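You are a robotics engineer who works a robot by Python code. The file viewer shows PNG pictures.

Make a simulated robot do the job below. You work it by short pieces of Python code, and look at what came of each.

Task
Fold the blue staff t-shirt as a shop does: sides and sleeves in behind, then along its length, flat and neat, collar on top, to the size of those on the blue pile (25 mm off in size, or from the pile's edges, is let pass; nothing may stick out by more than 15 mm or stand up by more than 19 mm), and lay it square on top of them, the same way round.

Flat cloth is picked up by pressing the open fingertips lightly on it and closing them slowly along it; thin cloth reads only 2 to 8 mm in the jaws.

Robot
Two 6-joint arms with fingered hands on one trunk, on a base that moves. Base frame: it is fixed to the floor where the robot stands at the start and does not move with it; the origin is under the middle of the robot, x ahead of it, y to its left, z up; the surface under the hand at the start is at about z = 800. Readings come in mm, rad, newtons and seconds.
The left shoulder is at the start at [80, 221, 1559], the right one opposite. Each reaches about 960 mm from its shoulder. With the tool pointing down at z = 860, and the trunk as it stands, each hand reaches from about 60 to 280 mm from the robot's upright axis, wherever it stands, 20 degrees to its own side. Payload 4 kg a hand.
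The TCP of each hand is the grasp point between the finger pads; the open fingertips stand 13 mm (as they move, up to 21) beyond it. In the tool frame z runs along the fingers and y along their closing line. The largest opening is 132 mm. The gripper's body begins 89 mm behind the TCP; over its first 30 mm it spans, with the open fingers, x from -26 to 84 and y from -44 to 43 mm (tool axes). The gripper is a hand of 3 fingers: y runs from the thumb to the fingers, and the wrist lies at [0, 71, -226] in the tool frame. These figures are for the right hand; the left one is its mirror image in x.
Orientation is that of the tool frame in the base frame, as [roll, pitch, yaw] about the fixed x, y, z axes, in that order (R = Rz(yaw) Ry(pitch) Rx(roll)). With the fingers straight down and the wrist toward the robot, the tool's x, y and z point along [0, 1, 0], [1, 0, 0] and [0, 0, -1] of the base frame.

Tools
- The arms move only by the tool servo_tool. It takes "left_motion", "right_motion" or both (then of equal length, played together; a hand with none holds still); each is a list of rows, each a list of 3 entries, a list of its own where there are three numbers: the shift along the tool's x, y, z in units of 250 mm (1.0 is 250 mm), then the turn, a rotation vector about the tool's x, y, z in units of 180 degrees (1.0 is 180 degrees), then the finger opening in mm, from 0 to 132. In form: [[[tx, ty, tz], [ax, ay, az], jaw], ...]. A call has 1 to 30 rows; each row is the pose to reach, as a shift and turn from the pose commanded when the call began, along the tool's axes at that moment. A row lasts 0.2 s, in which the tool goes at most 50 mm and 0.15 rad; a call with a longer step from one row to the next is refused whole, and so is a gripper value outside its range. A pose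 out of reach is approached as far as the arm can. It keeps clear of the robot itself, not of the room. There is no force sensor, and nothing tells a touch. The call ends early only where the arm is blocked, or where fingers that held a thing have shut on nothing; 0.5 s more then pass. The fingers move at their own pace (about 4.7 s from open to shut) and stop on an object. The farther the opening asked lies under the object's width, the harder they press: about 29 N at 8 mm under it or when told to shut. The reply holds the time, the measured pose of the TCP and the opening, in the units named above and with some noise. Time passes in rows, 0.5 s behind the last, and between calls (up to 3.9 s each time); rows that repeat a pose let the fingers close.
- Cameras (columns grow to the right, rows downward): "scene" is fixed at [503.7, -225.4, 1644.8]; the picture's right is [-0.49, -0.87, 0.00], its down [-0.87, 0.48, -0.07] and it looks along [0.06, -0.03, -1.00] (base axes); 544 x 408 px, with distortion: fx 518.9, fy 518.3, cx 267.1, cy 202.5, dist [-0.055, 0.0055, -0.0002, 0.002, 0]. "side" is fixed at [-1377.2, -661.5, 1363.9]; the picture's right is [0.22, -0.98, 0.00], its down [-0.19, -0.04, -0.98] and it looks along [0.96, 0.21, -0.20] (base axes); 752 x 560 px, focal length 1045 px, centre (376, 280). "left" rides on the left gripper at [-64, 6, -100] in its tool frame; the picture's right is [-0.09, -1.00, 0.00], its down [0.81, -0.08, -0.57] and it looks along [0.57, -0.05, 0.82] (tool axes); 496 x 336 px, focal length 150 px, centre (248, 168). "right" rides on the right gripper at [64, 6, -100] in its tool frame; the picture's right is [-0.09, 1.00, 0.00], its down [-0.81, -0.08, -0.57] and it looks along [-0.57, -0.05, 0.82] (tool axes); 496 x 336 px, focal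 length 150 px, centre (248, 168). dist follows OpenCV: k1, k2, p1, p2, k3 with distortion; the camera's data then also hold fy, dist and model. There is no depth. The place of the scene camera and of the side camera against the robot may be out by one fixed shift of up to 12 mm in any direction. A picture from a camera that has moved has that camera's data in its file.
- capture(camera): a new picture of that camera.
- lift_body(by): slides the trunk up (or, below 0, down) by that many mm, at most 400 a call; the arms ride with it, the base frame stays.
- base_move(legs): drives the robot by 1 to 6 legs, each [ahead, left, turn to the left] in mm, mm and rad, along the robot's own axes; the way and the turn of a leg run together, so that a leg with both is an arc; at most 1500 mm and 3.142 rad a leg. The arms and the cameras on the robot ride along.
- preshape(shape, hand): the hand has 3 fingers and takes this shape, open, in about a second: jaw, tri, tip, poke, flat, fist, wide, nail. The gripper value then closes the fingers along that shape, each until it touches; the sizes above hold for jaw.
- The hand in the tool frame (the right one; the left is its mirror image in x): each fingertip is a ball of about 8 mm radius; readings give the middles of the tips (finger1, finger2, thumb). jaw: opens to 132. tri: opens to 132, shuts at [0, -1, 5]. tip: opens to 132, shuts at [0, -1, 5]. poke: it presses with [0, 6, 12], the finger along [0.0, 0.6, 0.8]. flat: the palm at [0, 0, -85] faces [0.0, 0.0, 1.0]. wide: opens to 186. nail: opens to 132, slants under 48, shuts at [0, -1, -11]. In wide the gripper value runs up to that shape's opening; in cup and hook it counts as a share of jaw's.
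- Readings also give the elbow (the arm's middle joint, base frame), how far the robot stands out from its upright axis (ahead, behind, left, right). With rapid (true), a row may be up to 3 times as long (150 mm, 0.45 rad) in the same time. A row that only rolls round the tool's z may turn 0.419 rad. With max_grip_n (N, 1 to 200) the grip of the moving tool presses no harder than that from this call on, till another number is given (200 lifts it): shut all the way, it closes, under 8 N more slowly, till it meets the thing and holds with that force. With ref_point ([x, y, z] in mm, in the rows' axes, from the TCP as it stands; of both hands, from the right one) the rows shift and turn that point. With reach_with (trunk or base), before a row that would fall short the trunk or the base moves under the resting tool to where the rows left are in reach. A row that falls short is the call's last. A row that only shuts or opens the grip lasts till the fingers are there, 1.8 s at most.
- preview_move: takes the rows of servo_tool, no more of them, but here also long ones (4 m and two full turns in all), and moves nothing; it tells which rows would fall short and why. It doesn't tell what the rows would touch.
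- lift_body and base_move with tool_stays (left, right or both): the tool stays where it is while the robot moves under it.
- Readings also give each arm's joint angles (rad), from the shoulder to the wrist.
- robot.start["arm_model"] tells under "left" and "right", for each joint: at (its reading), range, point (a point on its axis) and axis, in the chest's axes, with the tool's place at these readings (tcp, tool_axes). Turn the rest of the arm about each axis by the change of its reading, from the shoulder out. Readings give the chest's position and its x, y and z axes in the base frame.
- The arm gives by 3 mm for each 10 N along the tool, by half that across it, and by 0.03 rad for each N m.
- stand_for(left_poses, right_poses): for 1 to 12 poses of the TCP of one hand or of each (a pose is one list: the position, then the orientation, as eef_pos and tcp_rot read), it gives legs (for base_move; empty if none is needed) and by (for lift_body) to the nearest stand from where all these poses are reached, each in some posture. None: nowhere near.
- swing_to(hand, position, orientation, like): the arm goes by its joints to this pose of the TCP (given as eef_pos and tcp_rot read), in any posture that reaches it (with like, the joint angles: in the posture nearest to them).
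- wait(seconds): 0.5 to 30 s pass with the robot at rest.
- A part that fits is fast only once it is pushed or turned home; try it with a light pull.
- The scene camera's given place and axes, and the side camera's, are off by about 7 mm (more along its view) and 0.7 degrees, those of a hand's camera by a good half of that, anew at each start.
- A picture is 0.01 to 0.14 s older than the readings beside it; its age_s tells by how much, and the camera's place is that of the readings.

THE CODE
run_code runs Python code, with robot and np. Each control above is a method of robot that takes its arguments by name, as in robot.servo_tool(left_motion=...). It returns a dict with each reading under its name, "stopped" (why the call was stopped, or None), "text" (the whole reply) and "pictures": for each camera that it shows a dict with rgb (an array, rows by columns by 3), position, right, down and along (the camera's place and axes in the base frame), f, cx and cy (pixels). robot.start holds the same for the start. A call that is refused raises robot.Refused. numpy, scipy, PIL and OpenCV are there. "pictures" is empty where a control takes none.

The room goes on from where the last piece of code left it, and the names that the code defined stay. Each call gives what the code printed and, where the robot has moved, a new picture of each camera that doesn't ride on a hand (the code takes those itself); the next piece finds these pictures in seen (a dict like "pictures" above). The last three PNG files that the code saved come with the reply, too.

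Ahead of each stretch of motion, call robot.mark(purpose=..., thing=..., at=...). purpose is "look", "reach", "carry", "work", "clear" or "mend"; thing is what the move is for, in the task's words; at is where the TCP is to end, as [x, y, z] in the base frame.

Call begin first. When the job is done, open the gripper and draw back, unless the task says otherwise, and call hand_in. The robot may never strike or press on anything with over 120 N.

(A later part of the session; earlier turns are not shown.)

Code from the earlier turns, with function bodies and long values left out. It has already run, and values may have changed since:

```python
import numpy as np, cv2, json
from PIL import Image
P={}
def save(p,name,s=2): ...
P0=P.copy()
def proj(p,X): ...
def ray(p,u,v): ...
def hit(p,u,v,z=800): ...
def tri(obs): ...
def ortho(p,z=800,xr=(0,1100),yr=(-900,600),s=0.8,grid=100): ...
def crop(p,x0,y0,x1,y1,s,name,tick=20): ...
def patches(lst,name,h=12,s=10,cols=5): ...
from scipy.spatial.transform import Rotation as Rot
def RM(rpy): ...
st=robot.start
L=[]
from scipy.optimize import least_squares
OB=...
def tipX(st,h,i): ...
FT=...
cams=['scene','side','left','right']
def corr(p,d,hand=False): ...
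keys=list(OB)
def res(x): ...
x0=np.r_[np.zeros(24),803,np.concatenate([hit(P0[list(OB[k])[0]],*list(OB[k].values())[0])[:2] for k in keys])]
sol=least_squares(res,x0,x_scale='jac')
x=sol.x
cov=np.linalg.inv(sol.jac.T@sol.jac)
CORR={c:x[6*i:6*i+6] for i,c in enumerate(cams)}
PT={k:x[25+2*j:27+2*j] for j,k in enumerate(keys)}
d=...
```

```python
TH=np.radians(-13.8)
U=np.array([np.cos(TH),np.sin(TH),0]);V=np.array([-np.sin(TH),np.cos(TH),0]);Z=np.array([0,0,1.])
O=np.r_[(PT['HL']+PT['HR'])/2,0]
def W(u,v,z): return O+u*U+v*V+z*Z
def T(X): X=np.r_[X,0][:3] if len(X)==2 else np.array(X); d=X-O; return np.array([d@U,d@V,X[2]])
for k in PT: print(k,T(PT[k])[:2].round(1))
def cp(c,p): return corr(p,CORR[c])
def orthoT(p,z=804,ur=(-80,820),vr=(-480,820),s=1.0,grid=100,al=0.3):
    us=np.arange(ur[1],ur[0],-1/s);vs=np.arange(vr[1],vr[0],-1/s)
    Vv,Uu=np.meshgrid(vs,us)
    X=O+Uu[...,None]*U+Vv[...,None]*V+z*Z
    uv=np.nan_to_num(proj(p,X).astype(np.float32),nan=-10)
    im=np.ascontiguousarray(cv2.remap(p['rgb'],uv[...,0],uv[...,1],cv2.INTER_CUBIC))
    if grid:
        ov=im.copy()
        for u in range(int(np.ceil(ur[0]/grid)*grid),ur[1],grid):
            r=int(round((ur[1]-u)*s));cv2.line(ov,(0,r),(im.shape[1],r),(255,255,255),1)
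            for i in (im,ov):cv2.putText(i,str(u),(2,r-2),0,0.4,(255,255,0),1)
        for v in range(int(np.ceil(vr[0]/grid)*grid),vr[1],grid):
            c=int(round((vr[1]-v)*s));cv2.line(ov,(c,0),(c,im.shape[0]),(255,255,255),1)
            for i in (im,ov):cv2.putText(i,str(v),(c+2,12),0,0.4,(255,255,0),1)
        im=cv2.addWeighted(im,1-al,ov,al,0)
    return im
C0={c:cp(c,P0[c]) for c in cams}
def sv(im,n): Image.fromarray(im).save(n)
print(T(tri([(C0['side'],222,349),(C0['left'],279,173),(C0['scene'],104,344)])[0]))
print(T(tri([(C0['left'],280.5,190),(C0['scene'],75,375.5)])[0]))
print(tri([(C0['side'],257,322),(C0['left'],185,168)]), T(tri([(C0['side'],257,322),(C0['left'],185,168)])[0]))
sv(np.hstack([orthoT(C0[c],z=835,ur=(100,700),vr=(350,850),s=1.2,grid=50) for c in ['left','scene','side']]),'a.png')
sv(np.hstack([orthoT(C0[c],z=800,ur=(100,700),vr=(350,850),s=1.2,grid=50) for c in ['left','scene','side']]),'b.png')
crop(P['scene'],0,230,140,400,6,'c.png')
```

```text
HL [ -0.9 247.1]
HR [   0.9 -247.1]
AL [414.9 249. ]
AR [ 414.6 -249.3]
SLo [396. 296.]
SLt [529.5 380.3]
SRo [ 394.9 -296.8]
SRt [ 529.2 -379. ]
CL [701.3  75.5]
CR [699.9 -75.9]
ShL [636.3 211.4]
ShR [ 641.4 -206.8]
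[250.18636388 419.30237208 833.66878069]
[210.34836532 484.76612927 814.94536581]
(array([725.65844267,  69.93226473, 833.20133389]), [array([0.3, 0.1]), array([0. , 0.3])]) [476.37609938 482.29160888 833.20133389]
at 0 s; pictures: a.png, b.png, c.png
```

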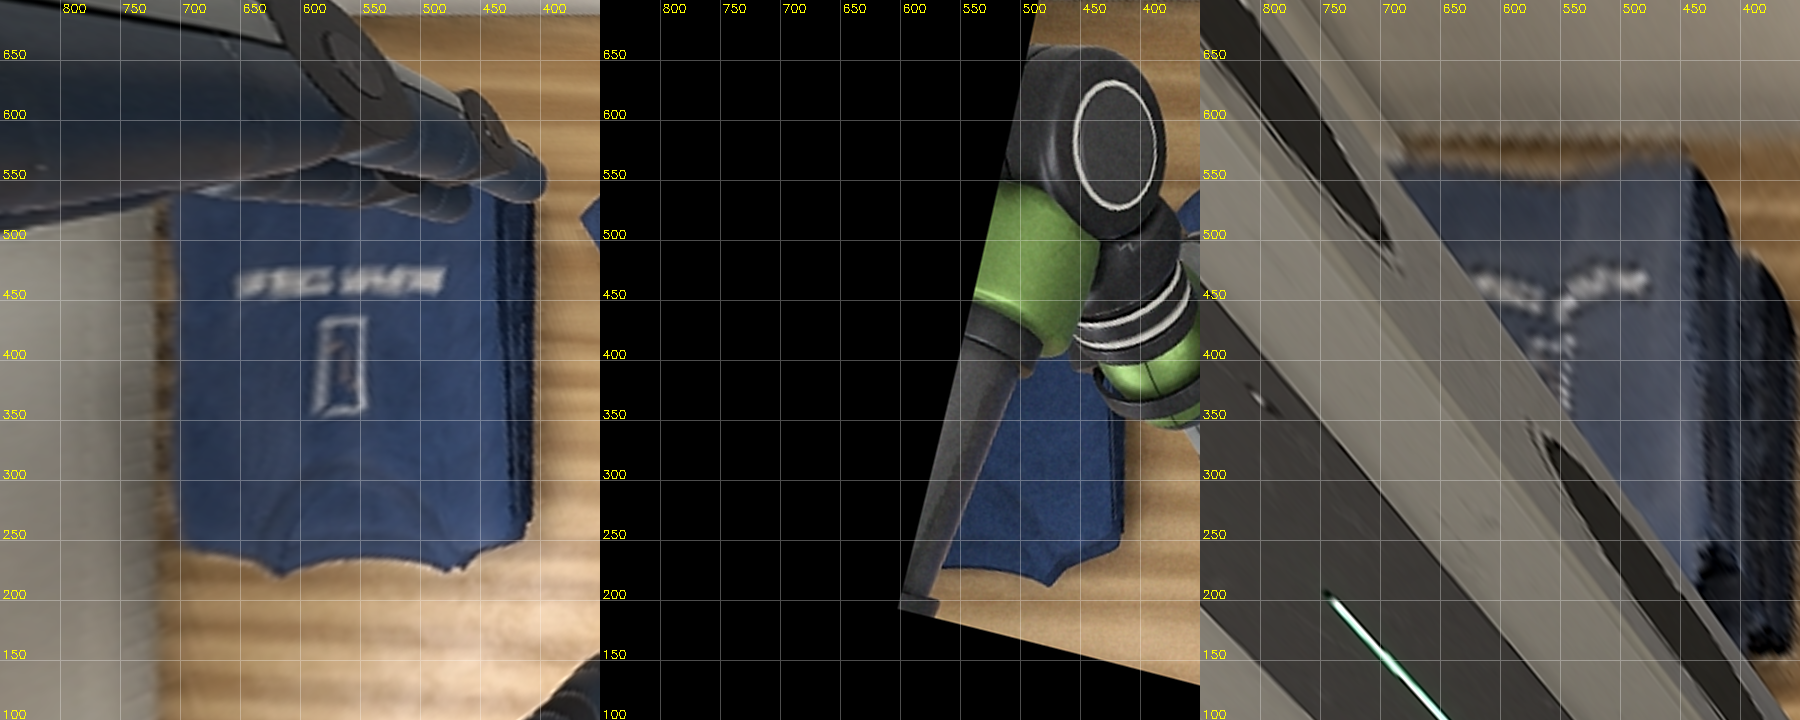

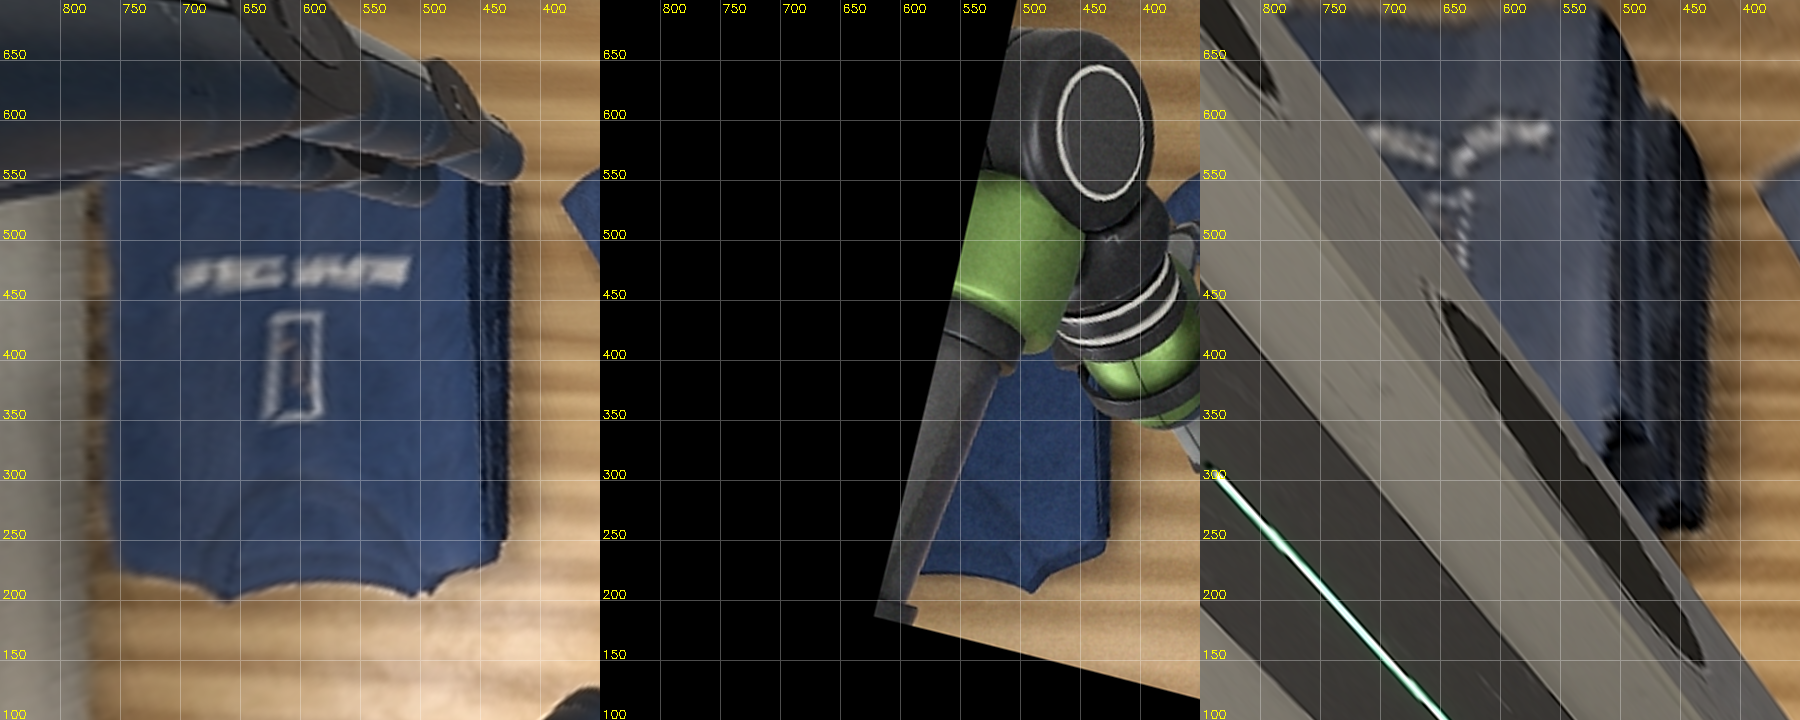

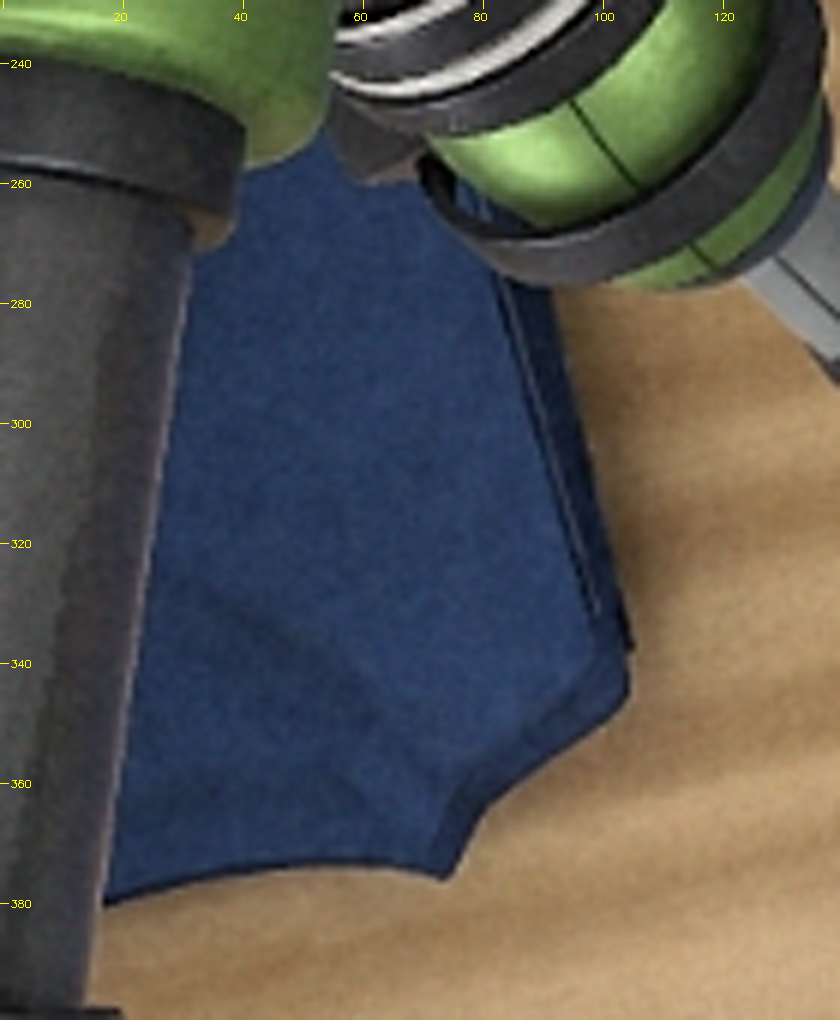

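```python
AM=robot.start['arm_model']
IDX=[0,1,3,4,5,6]
def fk(h,q6,all=False):
    m=AM[h];R=np.eye(3);t=np.zeros(3);pts=[];axs=[]
    for a,i in zip(q6,IDX):
        ax=np.array(m['axis'][i]);ax=ax/np.linalg.norm(ax);p=np.array(m['point'][i])
        pts.append(R@p+t);axs.append(R@ax)
        Ri=Rot.from_rotvec(ax*(a-m['at'][i])).as_matrix()
        t=R@(p-Ri@p)+t;R=R@Ri
    X=R@np.array(m['tcp'])+t;Rt=R@np.array(m['tool_axes']).T
    return (X,Rt,np.array(pts),np.array(axs)) if all else (X,Rt)
LIM={h:np.array([AM[h]['range'][i] for i in IDX]) for h in AM}
def ik(h,X,R,q0,it=60):
    q=np.array(q0,float);lo,hi=LIM[h].T
    for _ in range(it):
        Xc,Rc,pts,axs=fk(h,q,True)
        e=np.r_[(X-Xc),300*Rot.from_matrix(R@Rc.T).as_rotvec()]
        if np.linalg.norm(e)<0.2:break
        J=np.vstack([np.cross(axs,Xc-pts).T,300*axs.T])
        dq=np.linalg.solve(J.T@J+100*np.eye(6),J.T@e)
        dq*=min(1,0.4/np.abs(dq).max())
        q=np.clip(q+dq,lo,hi)
    return q,np.linalg.norm(e)
for h in AM:
    q=[AM[h]['at'][i] for i in IDX]
    X,R,pts,axs=fk(h,q,True);print(h,X,np.linalg.norm(np.diff(pts,axis=0),axis=1).round(0),np.linalg.norm(pts[2]-pts[1]),np.linalg.norm(pts[4]-pts[2]))
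# wall and table edges
for c,u,v in [('scene',0,79.5),('scene',200,27),('scene',300,1.5),('left',41,0),('left',92,167),('right',495,35),('right',380,174)]: print('wall',c,T(hit(C0[c],u,v,800)).round(0))
for c,u,v in [('left',296,245),('left',370,175),('side',594,483),('side',210,414),('scene',500,396),('side',685,361)]: print('edge',c,T(hit(C0[c],u,v,800)).round(0))
print('robot',T([0,0,0]))
# column: front right vertical edge in side picture
for u,v in [(201,400),(165,400),(198,225),(163,235),(0,230),(183,100),(160,100)]:
    d=ray(C0['side'],u,v);p=C0['side']['position']
    print((u,v),[ (p+d*(y-p[1])/d[1]).round(0) for y in (-150,-125,-100)])
crop(P['left'],330,60,496,300,4,'a.png')
save(P['side'],'b.png')
```

```text
left [ 581.8  -92.2 -520.5] [104. 377. 116. 232.  70.] 376.9277119024283 344.0973990020849
right [ 593.3 -220.1 -610.9] [104. 377. 116. 233.  70.] 376.96288942016565 344.05845433588746
wall scene [716. 499. 800.]
wall scene [715. 148. 800.]
wall scene [715. -27. 800.]
wall left [721. 261. 800.]
wall left [721. 586. 800.]
wall right [712. 307. 800.]
wall right [712.  90. 800.]
edge left [ -3. 769. 800.]
edge left [-11. 365. 800.]
edge side [ -13. -389.  800.]
edge side [ -7. 266. 800.]
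edge scene [  -6. -169.  800.]
edge side [ 704. -384.  800.]
robot [-211.6545049   241.28417197    0.        ]
(201, 400) [array([-135., -150.,  938.]), array([ -74., -125.,  918.]), array([ -14., -100.,  897.])]
(165, 400) [array([-247., -150.,  973.]), array([-192., -125.,  954.]), array([-137., -100.,  935.])]
(198, 225) [array([-128., -150., 1169.]), array([ -67., -125., 1160.]), array([  -6., -100., 1151.])]
(163, 235) [array([-236., -150., 1172.]), array([-181., -125., 1163.]), array([-125., -100., 1154.])]
(0, 230) [array([-572., -150., 1225.]), array([-533., -125., 1219.]), array([-493., -100., 1213.])]
(183, 100) [array([-164., -150., 1328.]), array([-105., -125., 1326.]), array([ -46., -100., 1325.])]
(160, 100) [array([-232., -150., 1329.]), array([-176., -125., 1328.]), array([-120., -100., 1326.])]
at 0 s; pictures: a.png, b.png
```

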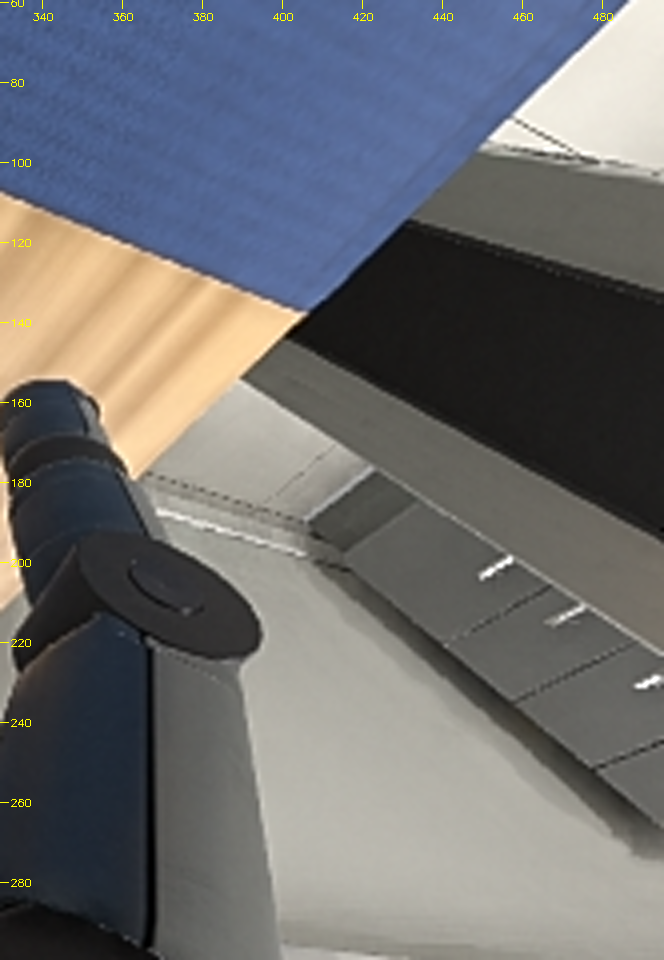

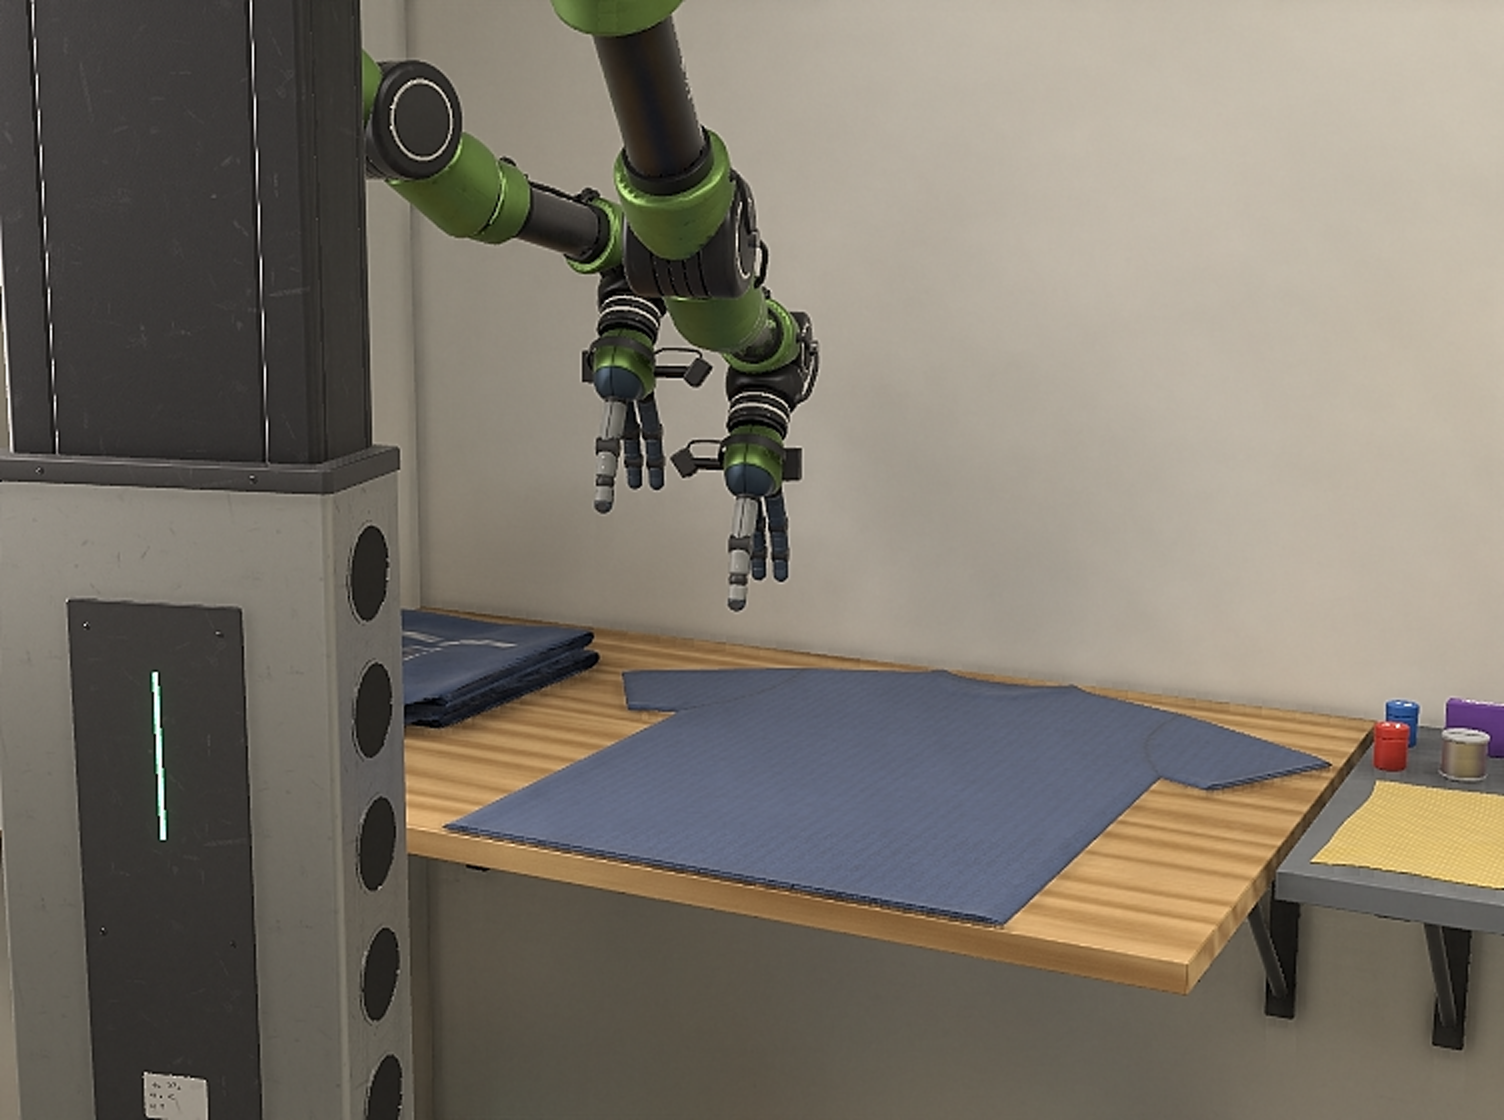

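```python
def Rz(a): return Rot.from_euler('z',a).as_matrix()
BT=np.stack([U,V,Z],1)
def ori(yaw,tu=0,tv=0):
    # yaw: direction of tool y in table frame (deg, 0=+u, 90=+v); tu: fingers lean to +u; tv: fingers lean to +v
    a=np.radians(yaw);y=np.array([np.cos(a),np.sin(a),0]);z=np.array([0,0,-1.]);R=np.stack([np.cross(y,z),y,z],1)
    R=Rot.from_euler('y',-np.radians(tu)).as_matrix()@R
    R=Rot.from_euler('x',np.radians(tv)).as_matrix()@R
    return BT@R
def chest(stand):
    ub,vb,hd,dz=stand
    R=Rz(TH+np.radians(hd));return W(ub,vb,0)+R@np.array([5.7,-0.6,1558.6+dz]),R
def segd(a,b,c,d):
    s=np.linspace(0,1,8)[:,None];A=a+(b-a)*s;B=c+(d-c)*s
    return np.linalg.norm(A[:,None]-B[None],axis=2).min()
def body(h,q):
    X,R,p,_=fk(h,q,True);sg=1 if h=='right' else -1
    cam=X+R@np.array([sg*66,6,-100]);palm=X+R@np.array([0,0,-110])
    return [(p[1],p[2],60),(p[2],p[4],55),(p[4],p[4],70),(p[4],palm,45),(palm,X,35),(palm,cam,25)]
SEED=[[0,0.3,1.2,0,-1.6,0],[0,0,1.5,0.7,-1.2,1.2],[0,0,1.5,-0.7,-1.2,-1.2],[0,0,1.5,0.7,-1.2,-1.2],[0,0,1.5,-0.7,-1.2,1.2],[0,0.3,1,0,-0.6,2.8],[0,0.3,1,0,-0.6,-2.8]]
def track(h,poses,stand,q0=None):
    c,Rc=chest(stand);best=None
    X,R=poses[0];Xl=Rc.T@(X-c)
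    az=np.arctan2(Xl[1]-AM[h]['point'][0][1],Xl[0]-74)*(1 if h=='left' else -1)
    for s in ([q0] if q0 is not None else SEED):
        q=np.array(s,float)
        if q0 is None:q[0]=np.clip(az,-1.7,1.7)
        qs=[];ok=True
        for X,R in poses:
            q,e=ik(h,Rc.T@(X-c),Rc.T@R,q,40)
            if e>2: ok=False;break
            qs.append(q)
        if ok:
            qs=np.array(qs);m=np.minimum(qs-LIM[h][:,0],LIM[h][:,1]-qs).min(0)
            m[2]=min((qs[:,2]-0.25).min(),(LIM[h][2,1]-qs[:,2]).min())
            sc=min(m.min(),np.abs(qs[:,4]).min()-0.1)
            if best is None or sc>best[0]:best=(sc,qs)
            if q0 is None and qs[0,4]<0: break
    return best
def clear(ql,qr,stand):
    c,Rc=chest(stand);dm=1e9;dc=1e9;dw=1e9
    for a,b in zip(ql,qr):
        A=body('left',a);B=body('right',b)
        dm=min(dm,min(segd(x[0],x[1],y[0],y[1])-x[2]-y[2] for x in A for y in B))
        for s in A[:4]+B[:4]:
            for t in np.linspace(0,1,5):
                p=s[0]+(s[1]-s[0])*t
                d=np.maximum(np.abs(p[:2]-[-200,0])-[110,125],0);dc=min(dc,np.linalg.norm(d)-s[2])
        for s in A+B:
            for p in s[:2]: dw=min(dw,715-T(c+Rc@p)[0]-s[2])
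    return round(dm),round(dc),round(dw)
def sidepath(sg,u,vg,tilt,yaw):
    out=[]
    for ph in np.radians([0,45,90,135,180]):
        r=vg-140
        out.append((W(u,sg*(140+r*np.cos(ph)),818+0.8*r*np.sin(ph)+10*ph/np.pi),ori(yaw*sg,0,sg*tilt*ph/np.pi)))
    return out
import time
t=time.time()
for ub in (-210,-150):
  for vb,hd in [(0,0),(120,0),(240,0),(240,13.8),(240,-20),(330,-30)]:
    for dz in (-150,-250):
        s=(ub,vb,hd,dz)
        a=track('left',sidepath(1,505,335,35,90),s);b=track('right',sidepath(1,30,205,35,90),s)
        print(s,None if a is None else round(a[0],2),None if b is None else round(b[0],2),clear(a[1],b[1],s) if a and b else '')
print(time.time()-t)
```

```text
(-210, 0, 0, -150) None None 
(-210, 0, 0, -250) None None 
(-210, 120, 0, -150) None None 
(-210, 120, 0, -250) None None 
(-210, 240, 0, -150) None None 
(-210, 240, 0, -250) None None 
(-210, 240, 13.8, -150) None None 
(-210, 240, 13.8, -250) None None 
(-210, 240, -20, -150) None None 
(-210, 240, -20, -250) None None 
(-210, 330, -30, -150) None None 
(-210, 330, -30, -250) None None 
(-150, 0, 0, -150) None None 
(-150, 0, 0, -250) None None 
(-150, 120, 0, -150) None None 
(-150, 120, 0, -250) None None 
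(-150, 240, 0, -150) None None 
(-150, 240, 0, -250) None None 
(-150, 240, 13.8, -150) None None 
(-150, 240, 13.8, -250) None None 
(-150, 240, -20, -150) None None 
(-150, 240, -20, -250) None None 
(-150, 330, -30, -150) None None 
(-150, 330, -30, -250) None None 
2.5768227577209473
at 0 s; pictures: none, as the robot has not moved
```

```python
rng=np.random.default_rng(0)
def allik(h,X,R,stand,n=30):
    c,Rc=chest(stand);out=[]
    for _ in range(n):
        q,e=ik(h,Rc.T@(X-c),Rc.T@R,rng.uniform(*LIM[h].T))
        if e<2 and not any(np.abs(q-o).max()<0.1 for o in out): out.append(q)
    return out
s0=(-211.65,241.3,13.8,0)
print(allik('left',np.array(st['left_eef_pos']),RM(st['left_tcp_rot']),s0))
s=(-150,240,0,-250)
for h,u,v in [('left',505,335),('right',30,205)]:
    for X,R in sidepath(1,u,v,35,90):
        print(h,T(X).round(),[q.round(2) for q in allik(h,X,R,s)])
def p6(X,R): return [float(a) for a in np.r_[X,Rot.from_matrix(R).as_euler('xyz')]]
print(robot.stand_for(left_poses=[p6(*p) for p in sidepath(1,505,335,35,90)],right_poses=[p6(*p) for p in sidepath(1,30,205,35,90)]))
```

```text
[]
left [505. 335. 818.] [array([-0.1 ,  0.57,  1.2 ,  0.7 , -1.66,  1.77]), array([-0.1 ,  0.57,  1.2 , -2.44,  1.66, -1.37])]
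left [505. 278. 931.] [array([-0.25,  0.7 ,  1.33, -2.59,  1.84, -1.12]), array([-0.25,  0.7 ,  1.33,  0.55, -1.84,  2.02])]
left [505. 140. 979.] [array([-0.51,  0.95,  1.  ,  0.35, -1.74,  2.18]), array([-0.51,  0.95,  1.  , -2.79,  1.74, -0.96])]
left [505.   2. 936.] []
left [505. -55. 828.] []
right [ 30. 205. 818.] []
right [ 30. 186. 857.] []
right [ 30. 140. 875.] []
right [ 30.  94. 862.] []
right [ 30.  75. 828.] []
{'stopped': None, 'text': 'legs: [[75.0, 0.0, 0.0], [0.0, 0.0, -1.571]]\nby: -100.0', 'legs': [[75.0, 0.0, 0.0], [0.0, 0.0, -1.571]], 'by': -100.0, 'pictures': {}}
at 0 s; pictures: scene, side
```

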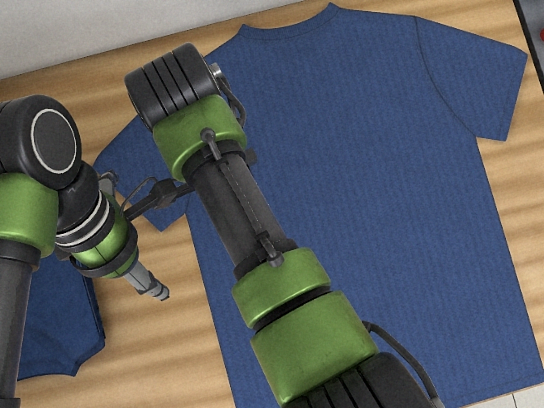

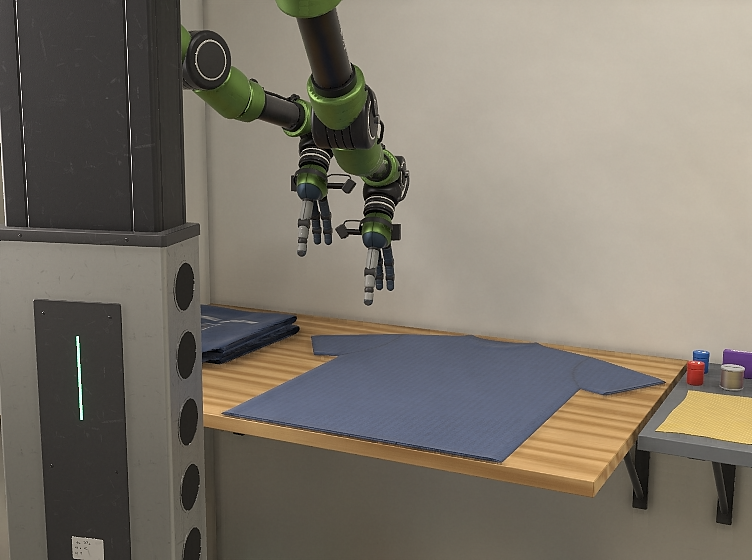

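```python
# closed form: wrist centre + ZYZ-like wrist
def Ry(a): c,s=np.cos(a),np.sin(a);return np.array([[c,0,s],[0,1,0],[-s,0,c]])
def Rx(a): c,s=np.cos(a),np.sin(a);return np.array([[1,0,0],[0,c,-s],[0,s,c]])
def Rz(a): c,s=np.cos(a),np.sin(a);return np.array([[c,-s,0],[s,c,0],[0,0,1]])
L1,L2,O1,O2=377.,344.,0.101,-0.110
m=AM['right'];Rt0=np.array(m['tool_axes']).T
WT=Rt0.T@(np.array(m['point'][5])-np.array(m['tcp']));print(WT)
# chain: Rz(az) Ry(-(q2+q4)) Rz(q5) Ry(-q6) Rz(q7) F
q=[m['at'][i] for i in IDX]
F=(Ry(-(q[1]+q[2]))@Rz(-q[3])@Ry(-q[4])@Rz(q[5])).T@Ry(0.0036).T@Rt0
print(F.round(3))
def aik(h,X,R):
    # X,R in chest frame; returns list of q6
    sg=1 if h=='left' else -1
    w=X+R@WT-np.array([74.3,sg*220.8+1.5,0.4]);out=[]
    for back in (0,1):
        az=np.arctan2(w[1],w[0]);r=np.hypot(w[0],w[1])
        if back: az=az-np.pi*np.sign(az);r=-r
        if abs(az)>1.8675: continue
        D=np.hypot(r,w[2]);c=(D*D-L1*L1-L2*L2)/(2*L1*L2)
        if abs(c)>1: continue
        b=np.arccos(c);a=np.arctan2(r,-w[2])-np.arctan2(L2*np.sin(b),L1+L2*np.cos(b))
        q2=a-O1;q4=a+b-O2-q2
        M=(Rz(az)@Ry(-(q2+q4))).T@R@F.T
        for s in (1,-1):
            be=s*np.arccos(np.clip(M[2,2],-1,1));al=np.arctan2(s*M[1,2],s*M[0,2]);ga=np.arctan2(s*M[2,1],-s*M[2,0])
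            out.append(np.array([sg*az,q2,q4,al,-be,ga]))
    return out
for h in AM:
    for qq in ([0.3,0.4,1.2,0.5,-1.3,0.9],[-0.5,-0.2,1.9,-0.8,-1.0,-1.9]):
        X,R=fk(h,qq);print(h,qq,[o.round(2) for o in aik(h,X,R)][:2])
```

```text
[-3.8120000e-02  7.0707240e+01 -2.2565922e+02]
[[ 0.002  0.761  0.648]
 [ 1.    -0.001 -0.002]
 [-0.001  0.648 -0.761]]
left [0.3, 0.4, 1.2, 0.5, -1.3, 0.9] [array([ 0.3 ,  0.4 ,  1.2 ,  0.51, -1.3 ,  0.9 ]), array([ 0.3 ,  0.4 ,  1.2 , -2.63,  1.3 , -2.24])]
left [-0.5, -0.2, 1.9, -0.8, -1.0, -1.9] [array([-0.5 , -0.2 ,  1.9 , -0.81, -1.  , -1.89]), array([-0.5 , -0.2 ,  1.9 ,  2.33,  1.  ,  1.25])]
right [0.3, 0.4, 1.2, 0.5, -1.3, 0.9] [array([ 0.3 ,  0.4 ,  1.2 , -0.51, -1.3 , -0.9 ]), array([0.3 , 0.4 , 1.2 , 2.64, 1.3 , 2.25])]
right [-0.5, -0.2, 1.9, -0.8, -1.0, -1.9] [array([-0.5 , -0.2 ,  1.9 ,  0.81, -1.  ,  1.9 ]), array([-0.5 , -0.2 ,  1.9 , -2.33,  1.  , -1.24])]
at 0 s; pictures: none, as the robot has not moved
```

```python
_aik=aik
def aik(h,X,R):
    o=_aik(h,X,R)
    if h=='right':
        for q in o: q[3]*=-1;q[5]*=-1
    return o
def marg(h,q):
    m=np.minimum(q-LIM[h][:,0],LIM[h][:,1]-q);m[2]=min(q[2]-0.35,m[2]);return min(m.min(),abs(q[4])-0.1)
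def track(h,poses,stand,q0=None,flip=False):
    c,Rc=chest(stand);qs=[]
    for X,R in poses:
        o=aik(h,Rc.T@(X-c),Rc.T@R)
        if not o: return None
        if not qs and q0 is None: q=o[1 if flip else 0]
        else:
            pr=qs[-1] if qs else q0
            for k in o:
                for j in (3,5): k[j]+=2*np.pi*np.round((pr[j]-k[j])/2/np.pi)
            q=min(o,key=lambda k:np.abs(k-pr).sum())
        qs.append(q)
    return min(marg(h,q) for q in qs),np.array(qs)
def colok(s):
    R=Rz(np.radians(s[2]));return max((R@np.array([-75,y,0]))[0]+s[0] for y in (-135,135))
out=[]
t=time.time()
for ub in (-210,-150,-100,-50,0):
  for vb in (0,80,160,240,320,400):
   for hd in (15,0,-20,-40,-60):
    for dz in (-50,-100,-150,-200,-250):
        s=(ub,vb,hd,dz)
        if colok(s)>-50: continue
        for yl in (90,-90):
          a=track('left',sidepath(1,505,335,30,yl),s)
          if not a or a[0]<0.05: continue
          for yr in (90,-90):
            b=track('right',sidepath(1,30,205,30,yr),s)
            if b and b[0]>0.05: out.append((min(a[0],b[0]),s,yl,yr,a,b))
print(len(out),time.time()-t)
out.sort(key=lambda o:-o[0])
for o in out[:40]: print(round(o[0],2),o[1:4],round(o[4][0],2),round(o[5][0],2),clear(o[4][1],o[5][1],o[1]))
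```

```text
25 0.42519712448120117
0.2 ((-50, 80, -20, -50), 90, -90) 0.2 0.22 (108, 73, 117)
0.18 ((-150, 80, -40, -50), 90, -90) 0.18 0.36 (88, 115, 118)
0.16 ((-100, 0, -20, -50), 90, -90) 0.16 0.29 (84, 99, 117)
0.15 ((-150, 160, -60, -50), 90, -90) 0.15 0.33 (84, 102, 119)
0.13 ((-100, 80, -40, -50), 90, -90) 0.13 0.25 (80, 74, 118)
0.12 ((-100, 80, -20, -100), 90, -90) 0.12 0.37 (107, 119, 117)
0.12 ((-150, 0, -40, -50), 90, -90) 0.12 0.23 (64, 88, 118)
0.11 ((-150, 0, -20, -100), 90, -90) 0.11 0.4 (78, 115, 117)
0.11 ((-50, 0, -20, -50), 90, -90) 0.11 0.16 (75, 49, 117)
0.11 ((-100, 160, -40, -50), 90, -90) 0.11 0.39 (118, 104, 118)
0.11 ((-150, 160, -40, -100), 90, -90) 0.11 0.36 (112, 109, 118)
0.11 ((-100, 160, -40, -100), 90, -90) 0.11 0.34 (101, 104, 118)
0.1 ((-210, 160, -60, -100), 90, -90) 0.1 0.31 (83, 118, 119)
0.09 ((-150, 160, -60, -50), 90, 90) 0.15 0.09 (20, 38, 119)
0.08 ((-50, 80, -20, -100), 90, -90) 0.08 0.21 (95, 72, 117)
0.08 ((-150, 240, -60, -100), 90, -90) 0.12 0.08 (106, 130, 119)
0.08 ((-150, 80, -60, -50), 90, -90) 0.08 0.21 (63, 71, 119)
0.08 ((-150, 240, -60, -100), 90, 90) 0.12 0.08 (22, 83, 119)
0.07 ((-210, 160, -60, -100), 90, 90) 0.1 0.07 (11, 71, 119)
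0.07 ((-50, 160, -20, -150), 90, -90) 0.07 0.24 (120, 43, 118)
0.07 ((-150, 80, -20, -150), 90, -90) 0.07 0.44 (94, 115, 118)
0.06 ((-210, 80, -40, -100), 90, -90) 0.06 0.46 (85, 119, 118)
0.06 ((-210, 240, -60, -150), 90, -90) 0.06 0.09 (99, 127, 119)
0.06 ((-150, 80, -40, -100), 90, -90) 0.06 0.36 (79, 118, 118)
0.05 ((-100, 0, -40, -50), 90, -90) 0.05 0.13 (60, 47, 118)
at 0 s; pictures: none, as the robot has not moved
```

```python
def sidepath(sg,u,vg,tilt,yaw,tu=0):
    out=[]
    for ph in np.radians([0,30,60,90,120,150,180]):
        r=vg-140
        out.append((W(u,sg*(140+r*np.cos(ph)),818+0.8*r*np.sin(ph)+10*ph/np.pi),ori(yaw*sg,tu*min(1,ph/1.5),sg*tilt*ph/np.pi)))
    return out
for ub in (-180,-140,-100,-60):
    for dz in (0,-50,-100,-150,-200):
        s=(ub,0,0,dz);row=[]
        for tu in (0,15):
            a=track('left',sidepath(1,505,335,30,90,tu),s);row.append(None if a is None else round(a[0],2))
        b=track('right',sidepath(1,30,205,30,-90),s)
        c=track('left',[(W(650,115,820),ori(90,tu)) for tu in (15,)],s)
        print(s,row,b and round(b[0],2),clear(a[1],b[1],s) if a and b else '', c and round(c[0],2))
s=(-100,0,0,-100)
print(track('left',sidepath(1,505,335,30,90,15),s)[1].round(2));print(track('right',sidepath(1,30,205,30,-90),s)[1].round(2))
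```

```text
(-180, 0, 0, 0) [None, None] 0.47  None
(-180, 0, 0, -50) [None, None] 0.38  None
(-180, 0, 0, -100) [None, None] 0.31  None
(-180, 0, 0, -150) [None, None] 0.27  None
(-180, 0, 0, -200) [None, np.float64(0.14)] 0.23 (47, 122, 118) None
(-140, 0, 0, 0) [None, None] 0.3  None
(-140, 0, 0, -50) [None, None] 0.23  None
(-140, 0, 0, -100) [None, None] 0.19  None
(-140, 0, 0, -150) [None, np.float64(0.18)] 0.15 (59, 126, 117) None
(-140, 0, 0, -200) [np.float64(-0.0), np.float64(0.08)] 0.12 (38, 126, 117) None
(-100, 0, 0, 0) [None, None] 0.11  None
(-100, 0, 0, -50) [None, None] 0.07  None
(-100, 0, 0, -100) [None, np.float64(0.25)] 0.05 (73, 123, 117) None
(-100, 0, 0, -150) [np.float64(0.04), np.float64(0.13)] 0.03 (52, 123, 117) 0.09
(-100, 0, 0, -200) [np.float64(-0.06), np.float64(0.03)] 0.01 (35, 123, 117) 0.43
(-60, 0, 0, 0) [None, None] -1.29  None
(-60, 0, 0, -50) [None, np.float64(0.29)] -0.71 (76, 106, 117) None
(-60, 0, 0, -100) [np.float64(0.1), np.float64(0.2)] -0.1 (70, 106, 117) 0.2
(-60, 0, 0, -150) [np.float64(-0.01), np.float64(0.09)] -0.1 (48, 106, 117) 0.52
(-60, 0, 0, -200) [np.float64(-0.12), np.float64(-0.02)] -0.11 (36, 105, 117) 0.64
[[ 0.34  0.57  0.76  0.66 -1.59  1.16]
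 [ 0.27  0.39  1.29  0.63 -1.75  1.36]
 [ 0.1   0.31  1.59  0.56 -1.76  1.54]
 [-0.15  0.29  1.68  0.42 -1.67  1.7 ]
 [-0.38  0.35  1.53  0.26 -1.55  1.86]
 [-0.54  0.46  1.2   0.14 -1.34  1.96]
 [-0.61  0.61  0.71  0.05 -1.04  2.01]]
[[-1.43 -0.06  1.63  0.12 -0.87  2.96]
 [-1.42 -0.14  1.77  0.14 -0.85  2.94]
 [-1.4  -0.25  1.9   0.19 -0.79  2.89]
 [-1.36 -0.38  2.    0.28 -0.68  2.8 ]
 [-1.31 -0.51  2.03  0.47 -0.53  2.59]
 [-1.24 -0.59  1.98  0.86 -0.4   2.17]
 [-1.18 -0.61  1.87  1.43 -0.37  1.58]]
at 0 s; pictures: none, as the robot has not moved
```

```python
from scipy.spatial.transform import Slerp
r=robot.capture(camera='right');print(r.keys())
for u,v in [(83,238),(0,250),(40,278),(20,310),(35,232)]: print(T(hit(C0['right'],u,v,0)).round())
def rd(n=4):
    rs=[robot.capture(camera='side') for _ in range(n)];o=dict(rs[-1])
    for k in o:
        if k.endswith(('eef_pos','fingertips','grip_width','joint angles')) or k in('chest position','robot x, y, heading'): o[k]=np.mean([x[k] for x in rs],0)
    for h in ('left','right'): o[h+'_R']=Rot.from_euler('xyz',[x[h+'_tcp_rot'] for x in rs]).mean().as_matrix()
    return o
try:
    o=rd();print(o['left_eef_pos'],o['time'])
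    print(np.std([robot.capture(camera='side')['left_eef_pos'] for _ in range(8)],0))
except Exception as e: print('err',e)
sv(orthoT(C0['right'],z=0,ur=(-900,500),vr=(-1400,400),s=0.5,grid=200),'a.png')
```

```text
dict_keys(['stopped', 'text', 'taken', 'pictures'])
[-1392. -1893.     0.]
[-2691. -2405.     0.]
[-2773. -3421.     0.]
[-4649. -5848.     0.]
[-1912. -1839.     0.]
err 'left_tcp_rot'
at 0 s; pictures: a.png
```

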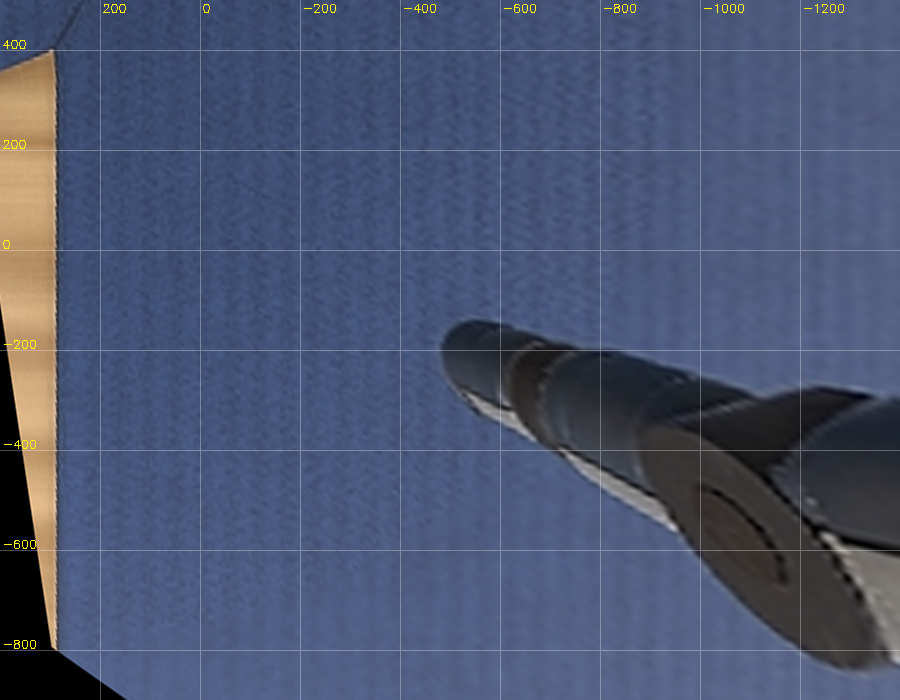

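```python
LAST=dict(robot.start);CMD={}
def upd(r,reset=True):
    global LAST
    LAST=r
    if reset:
        for h in ('left','right'): CMD[h]=(np.array(r[h+'_eef_pos'],float),RM(r[h+'_tcp_rot']),r[h+'_grip_width'])
def stand():
    x,y,a=LAST['robot x, y, heading'];t=T([x,y,0]);return (t[0],t[1],np.degrees(a-TH),LAST['chest position'][2]-1558.6)
def show(r=None):
    r=r or LAST
    print('t',r['time'],'stopped',r['stopped'],'stand',np.round(stand(),1))
    for h in ('left','right'):
        X=np.array(r[h+'_eef_pos']);R=RM(r[h+'_tcp_rot'])
        print(' ',h,T(X).round(1),'cmd',T(CMD[h][0]).round(1),'rot err',Rot.from_matrix(CMD[h][1].T@R).as_rotvec().round(3),'grip',r[h+'_grip_width'],'q',np.round([r[h+'_joint angles'][i] for i in IDX],2))
        print('     tips',[T(tipX(r,h,i)).round(1).tolist() for i in range(3)],'tz',[t[2] for t in r[h+'_fingertips']])
def leg_to(ub,vb,hd):
    x,y,a=LAST['robot x, y, heading'];d=Rz(-a)@(W(ub,vb,0)-[x,y,0]);th=TH+np.radians(hd)-a
    if abs(th)<1e-4: return [float(d[0]),float(d[1]),0.]
    M=np.array([[np.sin(th),-(1-np.cos(th))],[1-np.cos(th),np.sin(th)]])/th
    e=np.linalg.solve(M,d[:2]);return [float(e[0]),float(e[1]),float(th)]
upd(robot.start)
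lg=leg_to(-140,0,0);print(lg)
robot.mark(purpose='reach',thing='blue staff t-shirt, left sleeve and left hem corner',at=W(505,335,820).tolist())
r=robot.base_move(legs=[lg]);upd(r);show();print(r['text'])
```

```text
[42.241600534509715, -247.83810859429406, -0.24085543677521748]
t 2.6 stopped None stand [-135.8   -2.3    0.     0. ]
  left [ 450.6  -97.3 1033.3] cmd [ 450.6  -97.3 1033.3] rot err [0. 0. 0.] grip 131.9 q [-0.5   1.01  0.29  0.33 -1.91  0.51]
     tips [[525.0, -109.2, 1028.9], [524.5, -85.5, 1028.3], [376.0, -98.1, 1029.2]] tz [4.2, 4.9, 4.2]
  right [ 461.7 -224.4  942.3] cmd [ 461.7 -224.4  942.3] rot err [0. 0. 0.] grip 131.9 q [ 0.    0.68  0.65  0.   -2.02  0.  ]
     tips [[535.7, -213.0, 937.0], [535.6, -237.2, 936.8], [386.2, -224.3, 938.4]] tz [5.1, 5.2, 4.2]
time: 2.6
left_eef_pos: [562.4, -486.8, 1033.3]
left_tcp_rot: [-3.14, -0.004, 1.33]
left_grip_width: 131.9
left_shape: jaw
left_fingertips: [[-11.9, 74.4, 4.2], [11.8, 73.9, 4.9], [-0.8, -74.6, 4.2]]
left_joint angles: [-0.501, 1.009, 0.0, 0.286, 0.332, -1.911, 0.511]
left_elbow: [392.0, -285.0, 1391.0]
right_eef_pos: [542.8, -612.9, 942.3]
right_tcp_rot: [-3.138, -0.003, 1.328]
right_grip_width: 131.9
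right_shape: jaw
right_fingertips: [[11.6, 74.0, 5.1], [-12.6, 74.0, 5.2], [0.0, -75.5, 4.2]]
right_joint angles: [0.002, 0.679, 0.0, 0.648, 0.0, -2.025, 0.0]
right_elbow: [295.0, -549.0, 1291.0]
trunk travel left (down, up): [-811.0, 29.0]
robot x, y, heading: [15.6, -254.7, -0.24]
stands out: [730.0, 290.0, 310.0, 300.0]
chest position: [17.8, -257.8, 1558.6]
chest axes: [[0.9711, -0.2386, -0.0039], [0.2386, 0.9711, 0.0027], [0.0032, -0.0036, 1.0]]
at 3 s; pictures: scene, side
```

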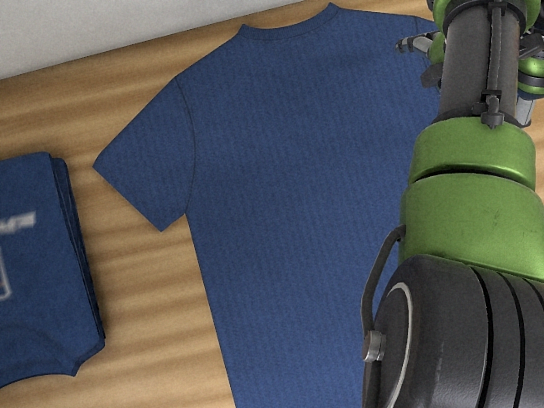

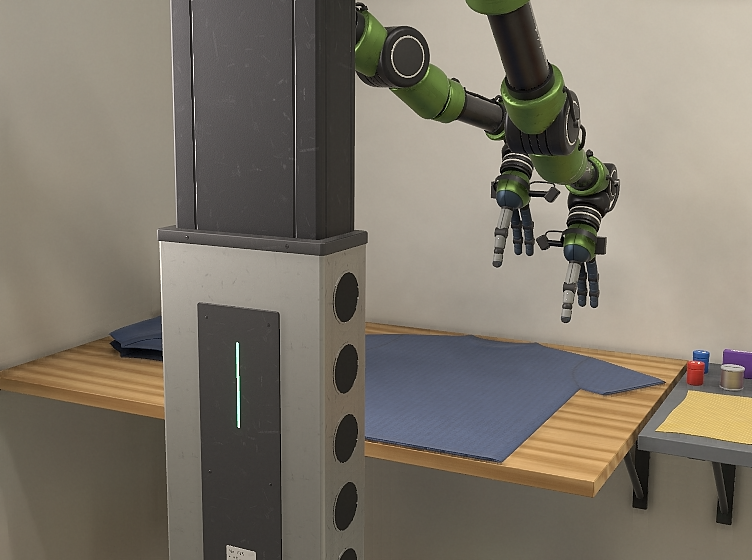

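```python
def grab(*cs):
    return {c:cp(c,robot.capture(camera=c)['pictures'][c]) for c in cs}
def grabavg(c,n=6):
    ps=[robot.capture(camera=c)['pictures'][c] for _ in range(n)]
    p=dict(ps[0]);p['rgb']=np.mean([q['rgb'] for q in ps],0).round().astype(np.uint8)
    for k in('position','right','down','along'):p[k]=np.mean([q[k] for q in ps],0)
    return cp(c,p)
C1={c:grabavg(c) for c in cams}
def gam(im,g=0.6): return (255*(im/255.)**g).astype(np.uint8)
sv(gam(np.hstack([orthoT(C1['scene'],z=833,ur=(150,650),vr=(300,750),s=1.5,grid=50),orthoT(C0['left'],z=833,ur=(150,650),vr=(300,750),s=1.5,grid=50)])),'a.png')
crop(dict(rgb=gam(C1['side']['rgb'])),90,300,180,380,10,'b.png',tick=10)
for uv in [(111,334),(111,344),(112,339)]:
    print([T(hit(C1['side'],*uv,z)).round() for z in (800,810,820,830,835)])
```

```text
[array([352., 782., 800.]), array([320., 755., 810.]), array([289., 728., 820.]), array([258., 701., 830.]), array([242., 687., 835.])]
[array([283., 724., 800.]), array([253., 698., 810.]), array([223., 672., 820.]), array([193., 646., 830.]), array([178., 633., 835.])]
[array([318., 750., 800.]), array([287., 724., 810.]), array([256., 697., 820.]), array([226., 671., 830.]), array([211., 657., 835.])]
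at 3 s; pictures: a.png, b.png
```

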